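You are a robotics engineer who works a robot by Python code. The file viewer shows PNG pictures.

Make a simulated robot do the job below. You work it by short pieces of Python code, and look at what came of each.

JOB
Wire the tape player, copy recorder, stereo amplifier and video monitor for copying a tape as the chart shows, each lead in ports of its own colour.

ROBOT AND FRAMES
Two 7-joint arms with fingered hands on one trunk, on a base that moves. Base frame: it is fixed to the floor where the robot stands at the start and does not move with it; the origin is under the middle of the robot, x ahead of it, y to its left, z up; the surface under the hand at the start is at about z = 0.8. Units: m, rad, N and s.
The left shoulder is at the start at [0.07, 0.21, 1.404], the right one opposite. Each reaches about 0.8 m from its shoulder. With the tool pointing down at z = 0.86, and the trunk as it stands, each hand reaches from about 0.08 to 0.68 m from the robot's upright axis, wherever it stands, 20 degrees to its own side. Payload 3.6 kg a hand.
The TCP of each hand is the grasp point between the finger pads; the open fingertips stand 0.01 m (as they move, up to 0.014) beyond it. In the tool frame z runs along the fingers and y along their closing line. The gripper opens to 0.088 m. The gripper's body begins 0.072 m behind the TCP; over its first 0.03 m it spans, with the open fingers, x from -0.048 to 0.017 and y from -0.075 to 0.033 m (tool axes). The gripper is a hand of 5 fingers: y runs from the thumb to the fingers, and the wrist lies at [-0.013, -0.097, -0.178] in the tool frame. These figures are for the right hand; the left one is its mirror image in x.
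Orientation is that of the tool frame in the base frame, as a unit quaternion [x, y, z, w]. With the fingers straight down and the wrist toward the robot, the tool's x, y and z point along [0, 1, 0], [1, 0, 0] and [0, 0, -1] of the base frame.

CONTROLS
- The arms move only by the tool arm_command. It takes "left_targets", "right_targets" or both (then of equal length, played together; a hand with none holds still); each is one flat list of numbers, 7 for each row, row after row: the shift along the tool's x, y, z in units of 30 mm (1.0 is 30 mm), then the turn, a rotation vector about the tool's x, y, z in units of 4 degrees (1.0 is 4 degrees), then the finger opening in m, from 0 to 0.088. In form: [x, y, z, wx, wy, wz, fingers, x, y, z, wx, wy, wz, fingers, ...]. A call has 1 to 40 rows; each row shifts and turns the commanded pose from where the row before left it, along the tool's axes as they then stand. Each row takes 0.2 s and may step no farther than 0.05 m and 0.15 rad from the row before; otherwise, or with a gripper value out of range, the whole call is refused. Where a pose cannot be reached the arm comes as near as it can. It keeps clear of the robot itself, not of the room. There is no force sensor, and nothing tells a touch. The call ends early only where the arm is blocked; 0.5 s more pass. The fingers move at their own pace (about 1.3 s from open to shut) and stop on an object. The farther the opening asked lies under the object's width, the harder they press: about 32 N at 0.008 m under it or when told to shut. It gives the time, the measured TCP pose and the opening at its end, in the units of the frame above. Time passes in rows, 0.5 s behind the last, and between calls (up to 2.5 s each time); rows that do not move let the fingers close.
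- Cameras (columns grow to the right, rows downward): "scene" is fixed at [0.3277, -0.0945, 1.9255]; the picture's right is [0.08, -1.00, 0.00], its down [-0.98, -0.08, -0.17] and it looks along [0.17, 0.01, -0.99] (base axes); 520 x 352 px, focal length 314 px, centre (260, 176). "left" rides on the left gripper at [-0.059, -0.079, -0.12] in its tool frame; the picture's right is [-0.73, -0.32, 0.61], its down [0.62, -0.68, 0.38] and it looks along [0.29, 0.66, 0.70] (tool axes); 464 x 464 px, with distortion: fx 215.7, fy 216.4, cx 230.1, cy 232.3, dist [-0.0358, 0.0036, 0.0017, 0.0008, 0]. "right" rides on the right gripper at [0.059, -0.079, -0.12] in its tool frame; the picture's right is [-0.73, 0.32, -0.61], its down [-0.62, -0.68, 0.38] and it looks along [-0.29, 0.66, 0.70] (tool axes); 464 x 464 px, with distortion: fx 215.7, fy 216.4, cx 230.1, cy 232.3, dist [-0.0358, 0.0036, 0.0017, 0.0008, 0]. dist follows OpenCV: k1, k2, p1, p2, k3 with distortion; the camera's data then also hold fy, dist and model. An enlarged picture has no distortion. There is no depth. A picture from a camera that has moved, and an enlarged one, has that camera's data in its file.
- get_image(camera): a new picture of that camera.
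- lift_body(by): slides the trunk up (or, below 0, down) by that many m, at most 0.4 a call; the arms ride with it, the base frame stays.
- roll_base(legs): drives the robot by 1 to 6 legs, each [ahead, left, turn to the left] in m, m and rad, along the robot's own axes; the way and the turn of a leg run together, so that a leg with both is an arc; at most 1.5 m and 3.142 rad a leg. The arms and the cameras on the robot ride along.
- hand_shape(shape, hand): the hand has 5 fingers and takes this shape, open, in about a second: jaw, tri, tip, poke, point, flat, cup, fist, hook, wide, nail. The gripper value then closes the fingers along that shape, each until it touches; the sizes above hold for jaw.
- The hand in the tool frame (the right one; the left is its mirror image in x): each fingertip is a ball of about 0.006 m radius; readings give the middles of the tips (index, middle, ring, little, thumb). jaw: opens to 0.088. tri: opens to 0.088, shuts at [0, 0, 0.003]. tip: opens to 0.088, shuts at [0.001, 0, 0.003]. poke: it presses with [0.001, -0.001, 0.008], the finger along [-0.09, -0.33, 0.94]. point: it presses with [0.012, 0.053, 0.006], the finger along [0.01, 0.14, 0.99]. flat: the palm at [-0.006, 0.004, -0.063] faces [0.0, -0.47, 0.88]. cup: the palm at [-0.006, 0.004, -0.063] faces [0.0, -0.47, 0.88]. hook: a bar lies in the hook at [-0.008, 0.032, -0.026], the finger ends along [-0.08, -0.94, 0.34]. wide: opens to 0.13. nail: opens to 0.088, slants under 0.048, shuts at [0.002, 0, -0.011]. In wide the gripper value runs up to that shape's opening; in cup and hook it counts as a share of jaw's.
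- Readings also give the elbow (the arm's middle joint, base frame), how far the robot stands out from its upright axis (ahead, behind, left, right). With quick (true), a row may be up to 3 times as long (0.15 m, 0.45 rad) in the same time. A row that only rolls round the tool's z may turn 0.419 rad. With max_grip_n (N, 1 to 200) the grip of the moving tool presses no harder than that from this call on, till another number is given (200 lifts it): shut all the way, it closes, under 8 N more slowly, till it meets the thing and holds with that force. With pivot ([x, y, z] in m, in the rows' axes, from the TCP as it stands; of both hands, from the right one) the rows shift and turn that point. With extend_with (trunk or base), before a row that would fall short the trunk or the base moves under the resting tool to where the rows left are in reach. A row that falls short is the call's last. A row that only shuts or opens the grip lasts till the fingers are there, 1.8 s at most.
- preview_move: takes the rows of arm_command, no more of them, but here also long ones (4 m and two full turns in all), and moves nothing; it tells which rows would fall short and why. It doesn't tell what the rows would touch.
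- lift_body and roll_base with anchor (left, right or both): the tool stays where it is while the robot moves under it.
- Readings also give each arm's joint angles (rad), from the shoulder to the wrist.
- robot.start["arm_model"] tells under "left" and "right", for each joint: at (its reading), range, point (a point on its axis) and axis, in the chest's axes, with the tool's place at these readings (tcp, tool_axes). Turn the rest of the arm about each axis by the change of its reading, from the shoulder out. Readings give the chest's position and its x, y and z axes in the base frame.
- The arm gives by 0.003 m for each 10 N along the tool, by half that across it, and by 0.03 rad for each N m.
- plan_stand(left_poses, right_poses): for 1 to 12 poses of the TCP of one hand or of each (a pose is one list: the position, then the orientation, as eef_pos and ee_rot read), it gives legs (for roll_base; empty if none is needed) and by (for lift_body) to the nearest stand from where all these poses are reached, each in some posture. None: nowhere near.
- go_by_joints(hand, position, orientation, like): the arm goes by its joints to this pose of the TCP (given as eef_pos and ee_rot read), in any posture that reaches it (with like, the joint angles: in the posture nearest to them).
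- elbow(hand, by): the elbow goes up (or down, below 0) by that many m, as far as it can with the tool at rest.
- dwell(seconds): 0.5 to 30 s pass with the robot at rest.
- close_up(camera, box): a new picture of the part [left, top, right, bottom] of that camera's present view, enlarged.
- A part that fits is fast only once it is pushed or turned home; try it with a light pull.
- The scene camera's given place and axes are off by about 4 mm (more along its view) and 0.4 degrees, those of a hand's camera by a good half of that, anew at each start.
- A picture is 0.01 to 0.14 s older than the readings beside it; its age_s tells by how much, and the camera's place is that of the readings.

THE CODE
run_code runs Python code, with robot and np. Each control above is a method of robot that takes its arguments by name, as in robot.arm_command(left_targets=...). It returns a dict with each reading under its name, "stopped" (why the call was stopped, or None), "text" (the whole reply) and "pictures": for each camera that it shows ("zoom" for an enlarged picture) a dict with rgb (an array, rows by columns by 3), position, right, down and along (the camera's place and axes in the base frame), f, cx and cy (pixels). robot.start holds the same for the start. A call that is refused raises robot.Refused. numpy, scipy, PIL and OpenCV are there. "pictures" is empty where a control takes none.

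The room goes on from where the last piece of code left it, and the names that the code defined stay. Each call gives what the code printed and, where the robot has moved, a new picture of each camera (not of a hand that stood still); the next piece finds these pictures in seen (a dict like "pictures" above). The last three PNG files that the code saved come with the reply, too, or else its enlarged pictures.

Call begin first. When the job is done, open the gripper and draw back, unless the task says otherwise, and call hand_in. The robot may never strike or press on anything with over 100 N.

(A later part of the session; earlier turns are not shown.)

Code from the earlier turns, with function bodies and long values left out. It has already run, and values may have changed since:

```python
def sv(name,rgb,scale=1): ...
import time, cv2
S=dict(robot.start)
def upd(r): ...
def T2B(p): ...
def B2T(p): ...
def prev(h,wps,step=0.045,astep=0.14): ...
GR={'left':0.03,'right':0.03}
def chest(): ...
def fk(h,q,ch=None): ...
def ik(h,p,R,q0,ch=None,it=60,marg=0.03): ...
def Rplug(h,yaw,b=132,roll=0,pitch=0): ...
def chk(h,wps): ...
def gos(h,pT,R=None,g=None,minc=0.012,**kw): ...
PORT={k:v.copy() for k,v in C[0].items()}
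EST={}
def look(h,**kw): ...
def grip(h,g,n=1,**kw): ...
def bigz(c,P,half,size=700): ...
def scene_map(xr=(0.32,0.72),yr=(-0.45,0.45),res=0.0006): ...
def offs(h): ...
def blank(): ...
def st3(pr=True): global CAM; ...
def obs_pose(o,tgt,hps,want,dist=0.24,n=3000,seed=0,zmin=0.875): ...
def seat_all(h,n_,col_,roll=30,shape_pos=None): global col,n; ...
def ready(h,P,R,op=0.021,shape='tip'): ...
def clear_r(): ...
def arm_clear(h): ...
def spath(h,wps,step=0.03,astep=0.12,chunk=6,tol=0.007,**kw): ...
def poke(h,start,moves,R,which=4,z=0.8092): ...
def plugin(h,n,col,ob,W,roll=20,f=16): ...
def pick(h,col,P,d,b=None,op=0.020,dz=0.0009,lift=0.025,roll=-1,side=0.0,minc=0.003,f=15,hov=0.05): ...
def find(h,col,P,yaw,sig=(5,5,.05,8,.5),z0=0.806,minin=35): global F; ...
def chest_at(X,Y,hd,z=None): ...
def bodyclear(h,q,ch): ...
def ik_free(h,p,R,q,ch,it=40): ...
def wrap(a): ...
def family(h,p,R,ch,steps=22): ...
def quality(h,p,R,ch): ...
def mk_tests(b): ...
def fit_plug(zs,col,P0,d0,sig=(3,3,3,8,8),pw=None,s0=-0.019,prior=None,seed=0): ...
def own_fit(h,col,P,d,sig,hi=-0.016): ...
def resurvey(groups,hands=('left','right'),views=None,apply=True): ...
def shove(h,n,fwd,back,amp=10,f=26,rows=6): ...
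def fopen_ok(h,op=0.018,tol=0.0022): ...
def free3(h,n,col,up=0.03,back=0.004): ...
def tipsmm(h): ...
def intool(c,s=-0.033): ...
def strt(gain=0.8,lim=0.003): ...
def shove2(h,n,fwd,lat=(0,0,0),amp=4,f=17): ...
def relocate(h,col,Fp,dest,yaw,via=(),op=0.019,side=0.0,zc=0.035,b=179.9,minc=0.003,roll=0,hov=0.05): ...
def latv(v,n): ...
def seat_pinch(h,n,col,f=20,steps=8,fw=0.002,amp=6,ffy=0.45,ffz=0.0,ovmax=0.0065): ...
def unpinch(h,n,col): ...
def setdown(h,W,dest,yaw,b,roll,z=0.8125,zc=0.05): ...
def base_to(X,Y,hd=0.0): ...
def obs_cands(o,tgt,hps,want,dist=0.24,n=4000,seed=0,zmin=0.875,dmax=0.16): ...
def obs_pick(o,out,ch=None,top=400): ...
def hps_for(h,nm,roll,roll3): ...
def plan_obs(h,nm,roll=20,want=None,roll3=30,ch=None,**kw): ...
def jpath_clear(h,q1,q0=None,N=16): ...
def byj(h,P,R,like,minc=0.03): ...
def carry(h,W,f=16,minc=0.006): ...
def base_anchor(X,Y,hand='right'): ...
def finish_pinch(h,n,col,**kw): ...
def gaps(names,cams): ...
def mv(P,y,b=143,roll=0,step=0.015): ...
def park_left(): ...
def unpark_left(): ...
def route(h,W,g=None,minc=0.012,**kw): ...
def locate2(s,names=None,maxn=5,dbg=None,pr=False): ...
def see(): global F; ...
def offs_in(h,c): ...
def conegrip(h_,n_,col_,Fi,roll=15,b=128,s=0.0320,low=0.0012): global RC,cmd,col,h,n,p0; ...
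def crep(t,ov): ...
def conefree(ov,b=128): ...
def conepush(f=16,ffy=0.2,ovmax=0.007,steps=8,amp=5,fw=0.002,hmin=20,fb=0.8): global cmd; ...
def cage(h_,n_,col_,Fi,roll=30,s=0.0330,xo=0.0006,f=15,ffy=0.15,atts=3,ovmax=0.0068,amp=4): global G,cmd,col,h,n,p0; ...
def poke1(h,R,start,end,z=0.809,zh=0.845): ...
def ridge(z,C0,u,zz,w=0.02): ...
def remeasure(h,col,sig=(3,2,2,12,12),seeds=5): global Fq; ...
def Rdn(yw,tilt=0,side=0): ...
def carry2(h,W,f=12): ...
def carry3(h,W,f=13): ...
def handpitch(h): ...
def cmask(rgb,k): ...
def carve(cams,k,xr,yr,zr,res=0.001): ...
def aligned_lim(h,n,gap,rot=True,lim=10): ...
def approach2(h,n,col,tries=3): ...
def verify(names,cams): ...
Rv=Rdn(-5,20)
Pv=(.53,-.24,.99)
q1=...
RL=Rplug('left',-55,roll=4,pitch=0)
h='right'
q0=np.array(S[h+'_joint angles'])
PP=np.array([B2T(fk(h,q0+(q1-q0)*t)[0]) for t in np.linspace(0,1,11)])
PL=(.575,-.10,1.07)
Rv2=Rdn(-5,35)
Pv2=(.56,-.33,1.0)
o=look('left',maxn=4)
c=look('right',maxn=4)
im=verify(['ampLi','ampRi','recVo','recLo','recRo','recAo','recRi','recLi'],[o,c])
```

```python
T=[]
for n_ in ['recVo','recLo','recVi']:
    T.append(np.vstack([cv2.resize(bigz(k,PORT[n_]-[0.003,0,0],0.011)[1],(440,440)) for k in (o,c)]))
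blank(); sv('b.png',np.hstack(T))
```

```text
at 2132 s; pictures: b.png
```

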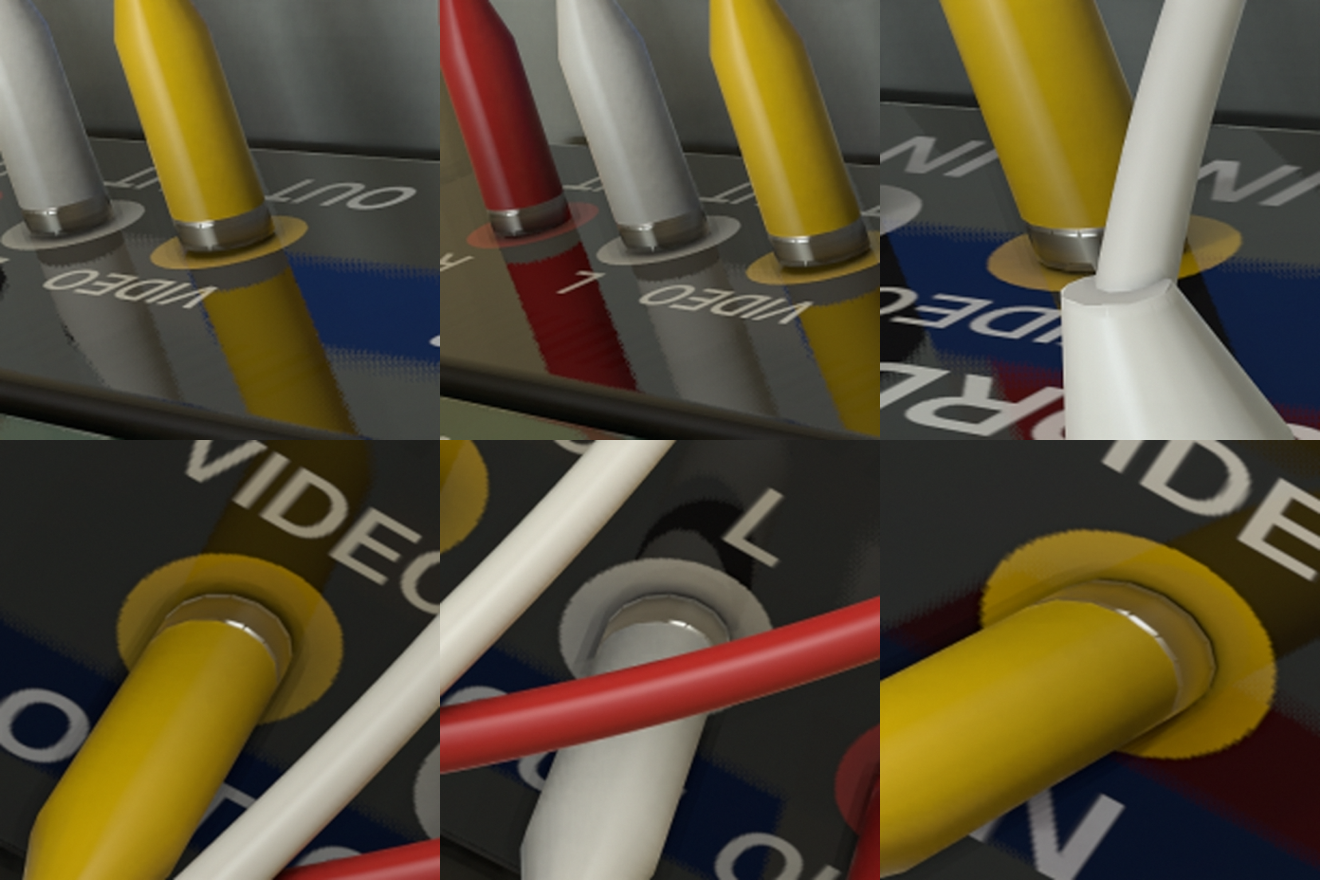

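```python
upd(robot.dwell(seconds=30))
o=look('left',maxn=4); c=look('right',maxn=4)
for k in range(2): gaps(['recVo','recLo'],[o,c])
# draw back
gos('left',(.575,.05,1.07),RL,pr=False,step=0.025); gos('left',(.55,.36,1.08),Rplug('left',-42,roll=10),pr=True)
Rv=Rdn(-15,20)
gos('right',(.53,-.24,1.0),Rdn(-5,20),pr=True,step=0.02)
Pe=(.36,-.13,.98); Re=Rdn(-30,5)
v,q=quality('right',T2B(Pe),Re,chest()); print(v,q,jpath_clear('right',q))
print(prev('right',[(T2B((.44,-.2,.98)),Re,GR['right'])]))
```

```text
recVo free: gap 0.6 yp [-1.6  1.2] inl [37, 47]
recLo free: gap 0.2 yp [0.9 0.8] inl [50, 51]
recVo free: gap 0.6 yp [-1.6  1.2] inl [38, 47]
recLo free: gap 0.2 yp [0.9 0.9] inl [43, 52]
left at [0.554 0.362 1.079] q [ 1.3   1.14 -1.61  2.2  -1.33  0.6   1.27] elb [0.35 0.74 1.28]
right at [ 0.531 -0.241  1.   ] q [-0.92  1.    0.62  1.93  0.91 -0.37  0.25] elb [ 0.1  -0.22  1.21]
-0.05793147421844402 [-1.1557  0.4861  0.5683  2.5712  0.1857 -0.9616  0.8437] (0.046806995376034416, 'frame', np.float64(0.0))
every row is in reach
right fingertips at the last pose, as now bent (base frame): [[0.468, -0.171, 0.977], [0.446, -0.168, 1.018], [0.436, -0.179, 1.025], [0.431, -0.186, 1.03], [0.44, -0.159, 0.975]]
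at 2171 s; pictures: scene, right, left, 10296_zoom.png, 10297_zoom.png, 10298_zoom.png
```

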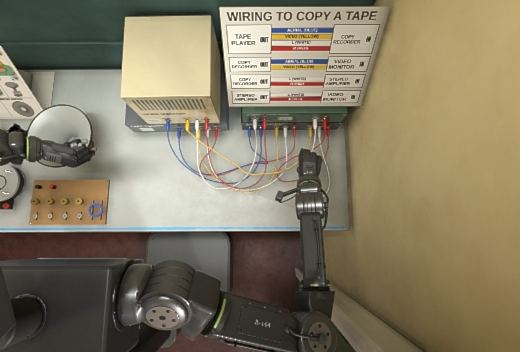

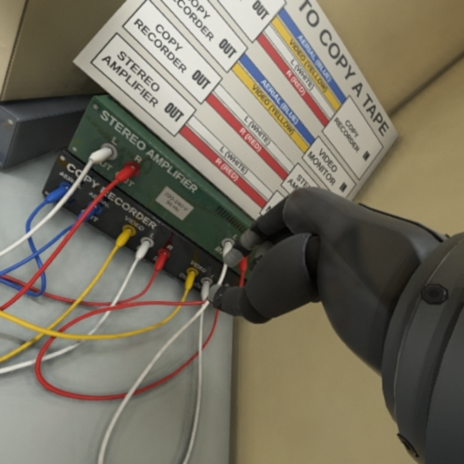

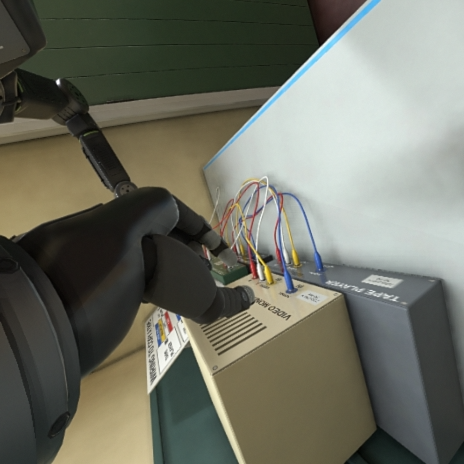

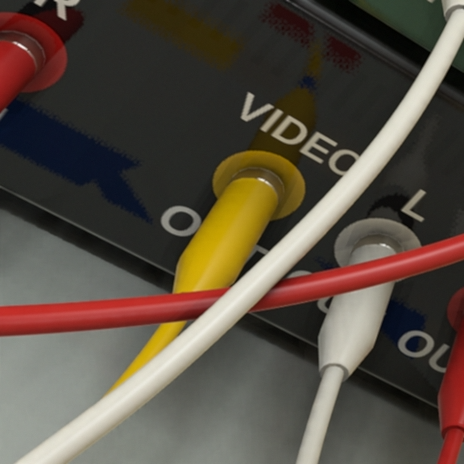

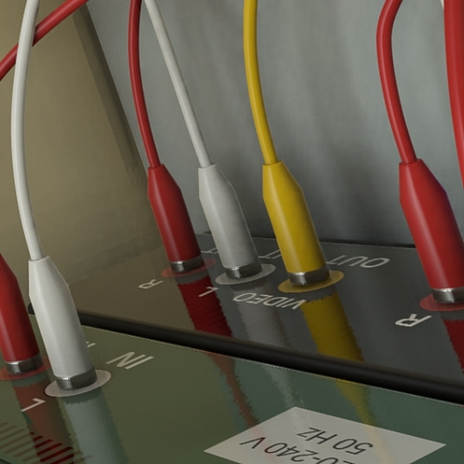

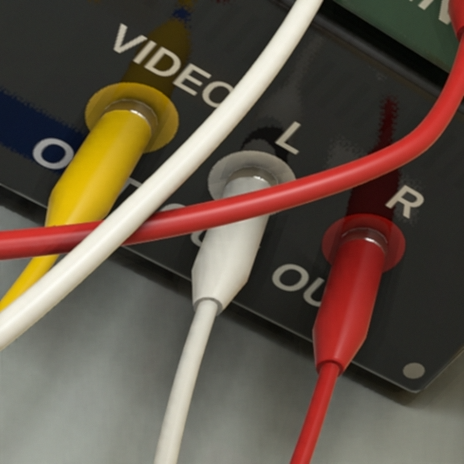

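```python
upd(robot.lift_body(by=0.10)); EST.clear()
Pe=(.36,-.08,1.02); Re=Rdn(-25,10)
v,q=quality('right',T2B(Pe),Re,chest()); print(v,q.round(2),jpath_clear('right',q))
q1,ok=ik('right',T2B(Pe),Re,[-0.9,0.3,0.5,2.3,0.2,-0.8,0.5]); print(ok,q1.round(2),jpath_clear('right',q1),bodyclear('right',q1,chest()))
q0=np.array(S['right_joint angles']); print(np.array([B2T(fk('right',q0+(q1-q0)*t)[0]) for t in np.linspace(0,1,6)]).round(3))
print(prev('left',[(T2B((.43,.46,1.10)),Rplug('left',-25,roll=10),GR['left'])]))
```

```text
0.018950505085413294 [ 1.04  1.55 -2.44  2.49 -0.58 -1.36  2.24] (0.04709238823968244, 'frame', np.float64(0.0))
False [-1.02  0.1   0.36  2.48  0.03 -0.73  0.45] (0.04709238823968244, 'frame', np.float64(0.0)) 0.04434130642520166
[[ 0.531 -0.242  1.085]
 [ 0.481 -0.21   1.043]
 [ 0.438 -0.173  1.017]
 [ 0.405 -0.137  1.005]
 [ 0.38  -0.105  1.005]
 [ 0.36  -0.081  1.017]]
every row is in reach
left fingertips at the last pose, as now bent (base frame): [[0.39, 0.476, 1.094], [0.368, 0.498, 1.131], [0.372, 0.497, 1.146], [0.375, 0.495, 1.157], [0.4, 0.506, 1.1]]
at 2173 s; pictures: scene, right, left
```

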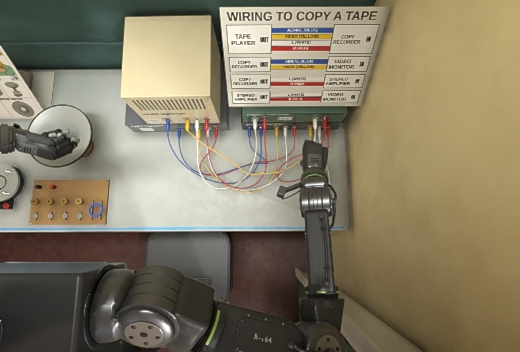

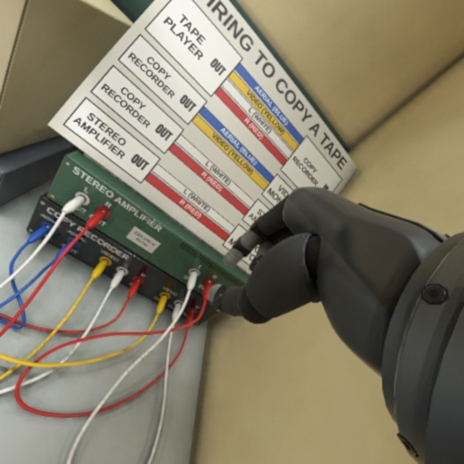

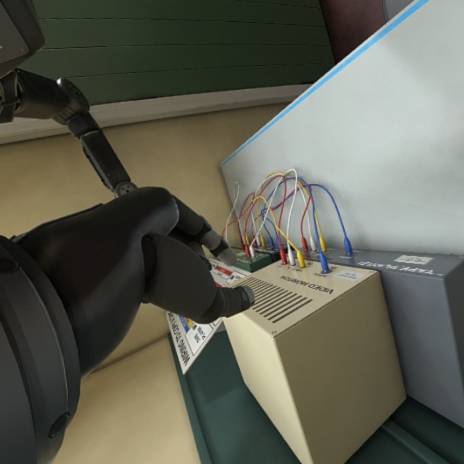

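```python
Pe=(.36,-.10,.97); Re=Rdn(-25,10)
q1,ok=ik('right',T2B(Pe),Re,[-0.9,0.3,0.5,2.3,0.2,-0.8,0.5]); q0=np.array(S['right_joint angles'])
PP=np.array([B2T(fk('right',q0+(q1-q0)*t)[0]) for t in np.linspace(0,1,8)]); print(ok,q1.round(2),PP.round(3))
assert ok and PP[:,2].min()>0.945
byj('right',Pe,Re,q1,minc=0.03)
gos('left',(.43,.46,1.10),Rplug('left',-25,roll=10),pr=True)
for hh in ('left','right'):
    upd(robot.hand_shape(shape='jaw',hand=hh)); grip(hh,0.088)
s1=robot.get_image(camera='scene')['pictures']['scene']['rgb']; s0=robot.start['pictures']['scene']['rgb']
blank(); sv('b.png',np.vstack([s0,s1]),1.6); sv('c.png',scene_map((0.40,0.76),(-0.42,0.28),0.00045))
```

```text
True [-0.97  0.12  0.36  2.3   0.03 -0.6   0.45] [[ 0.531 -0.242  1.085]
 [ 0.496 -0.229  1.053]
 [ 0.464 -0.211  1.025]
 [ 0.436 -0.191  1.004]
 [ 0.411 -0.168  0.988]
 [ 0.39  -0.144  0.977]
 [ 0.374 -0.121  0.971]
 [ 0.36  -0.1    0.97 ]]
joint path True [-0.97  0.12  0.36  2.3   0.03 -0.6   0.45] (0.04709238823968244, 'frame', np.float64(0.0))
right [ 0.36 -0.1   0.97] [-0.969, 0.115, 0.368, 2.297, 0.058, -0.604, 0.424] [-0.03  0.01  1.21] None
left at [0.431 0.462 1.1  ] q [ 1.04  1.66 -1.85  2.51 -1.84  0.23  1.44] elb [0.2  0.78 1.4 ]
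left grip 0.0832 ix [-0.0049, 0.0492, 0.0017] th [0.0003, -0.05, 0.0015]
right grip 0.0878 ix [0.0049, 0.0502, 0.0015] th [-0.0001, -0.0502, 0.0003]
at 2181 s; pictures: scene, right, left, b.png, c.png
```

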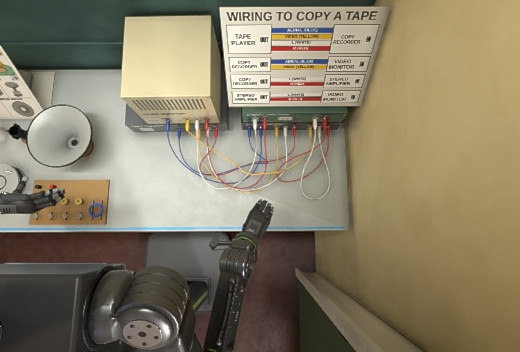

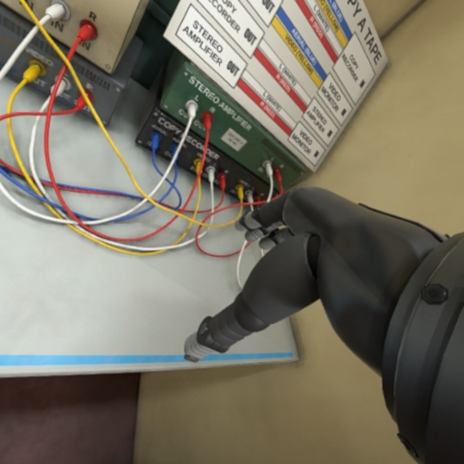

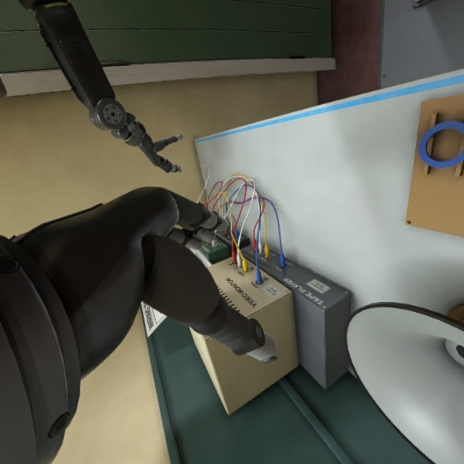

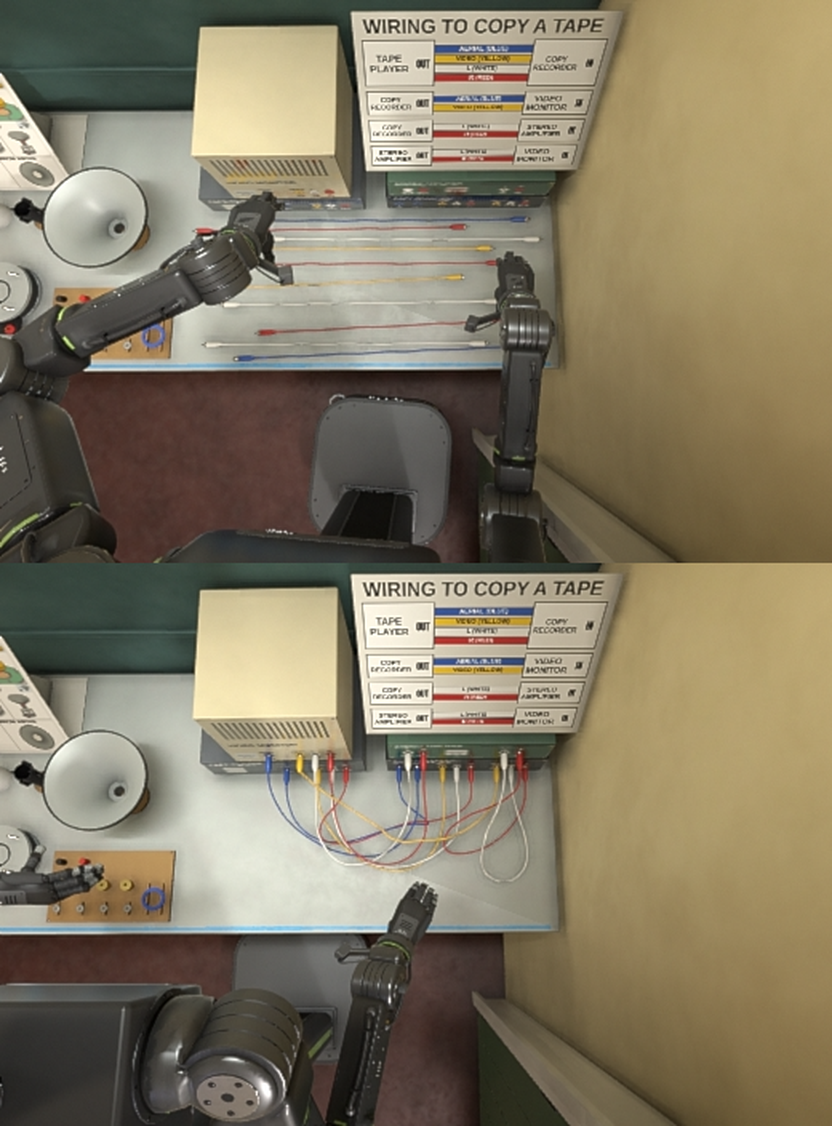

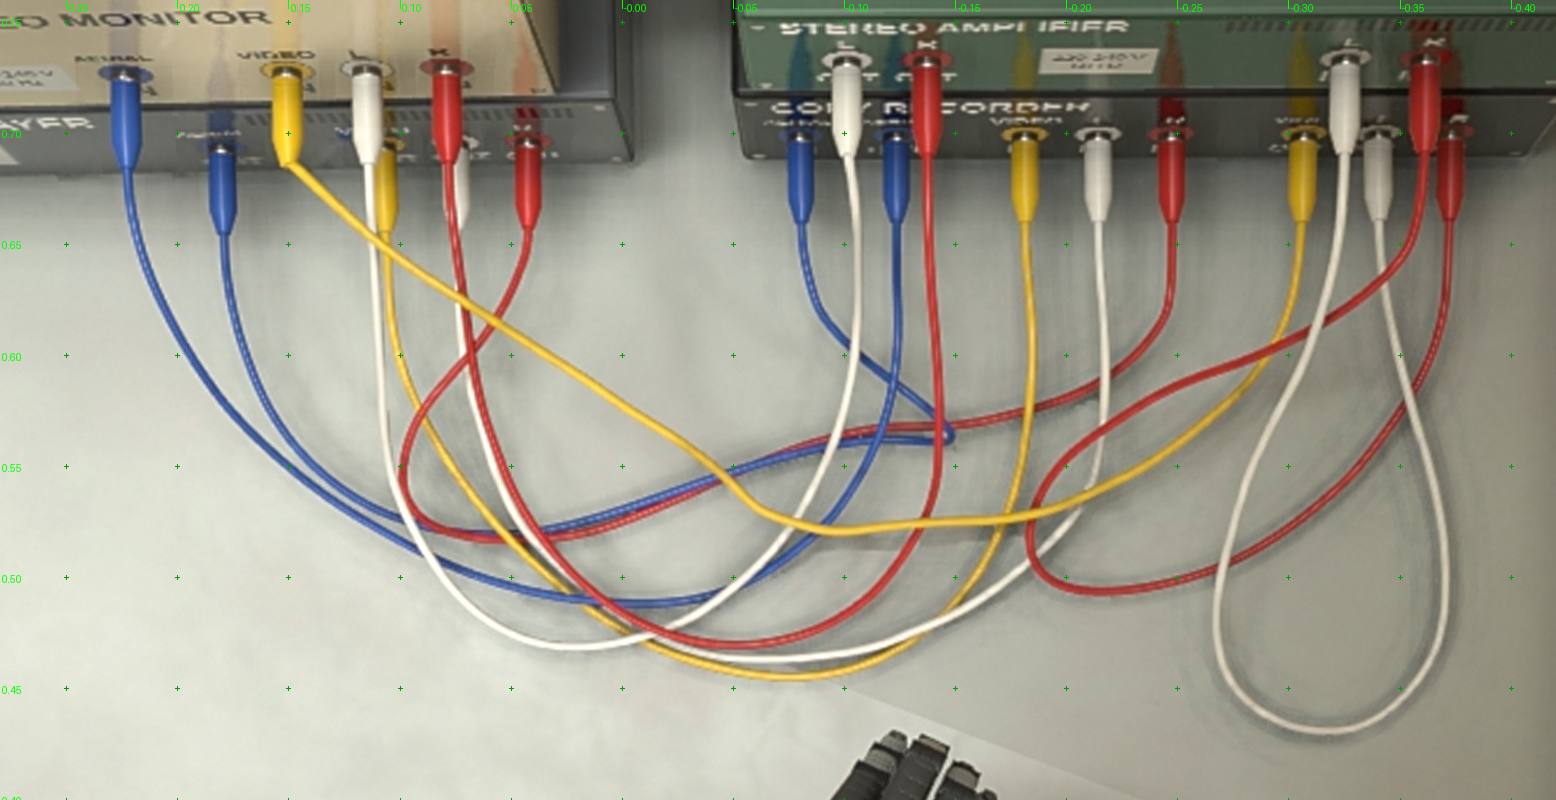

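Request:
hand_in()

```text
Handed in.
```

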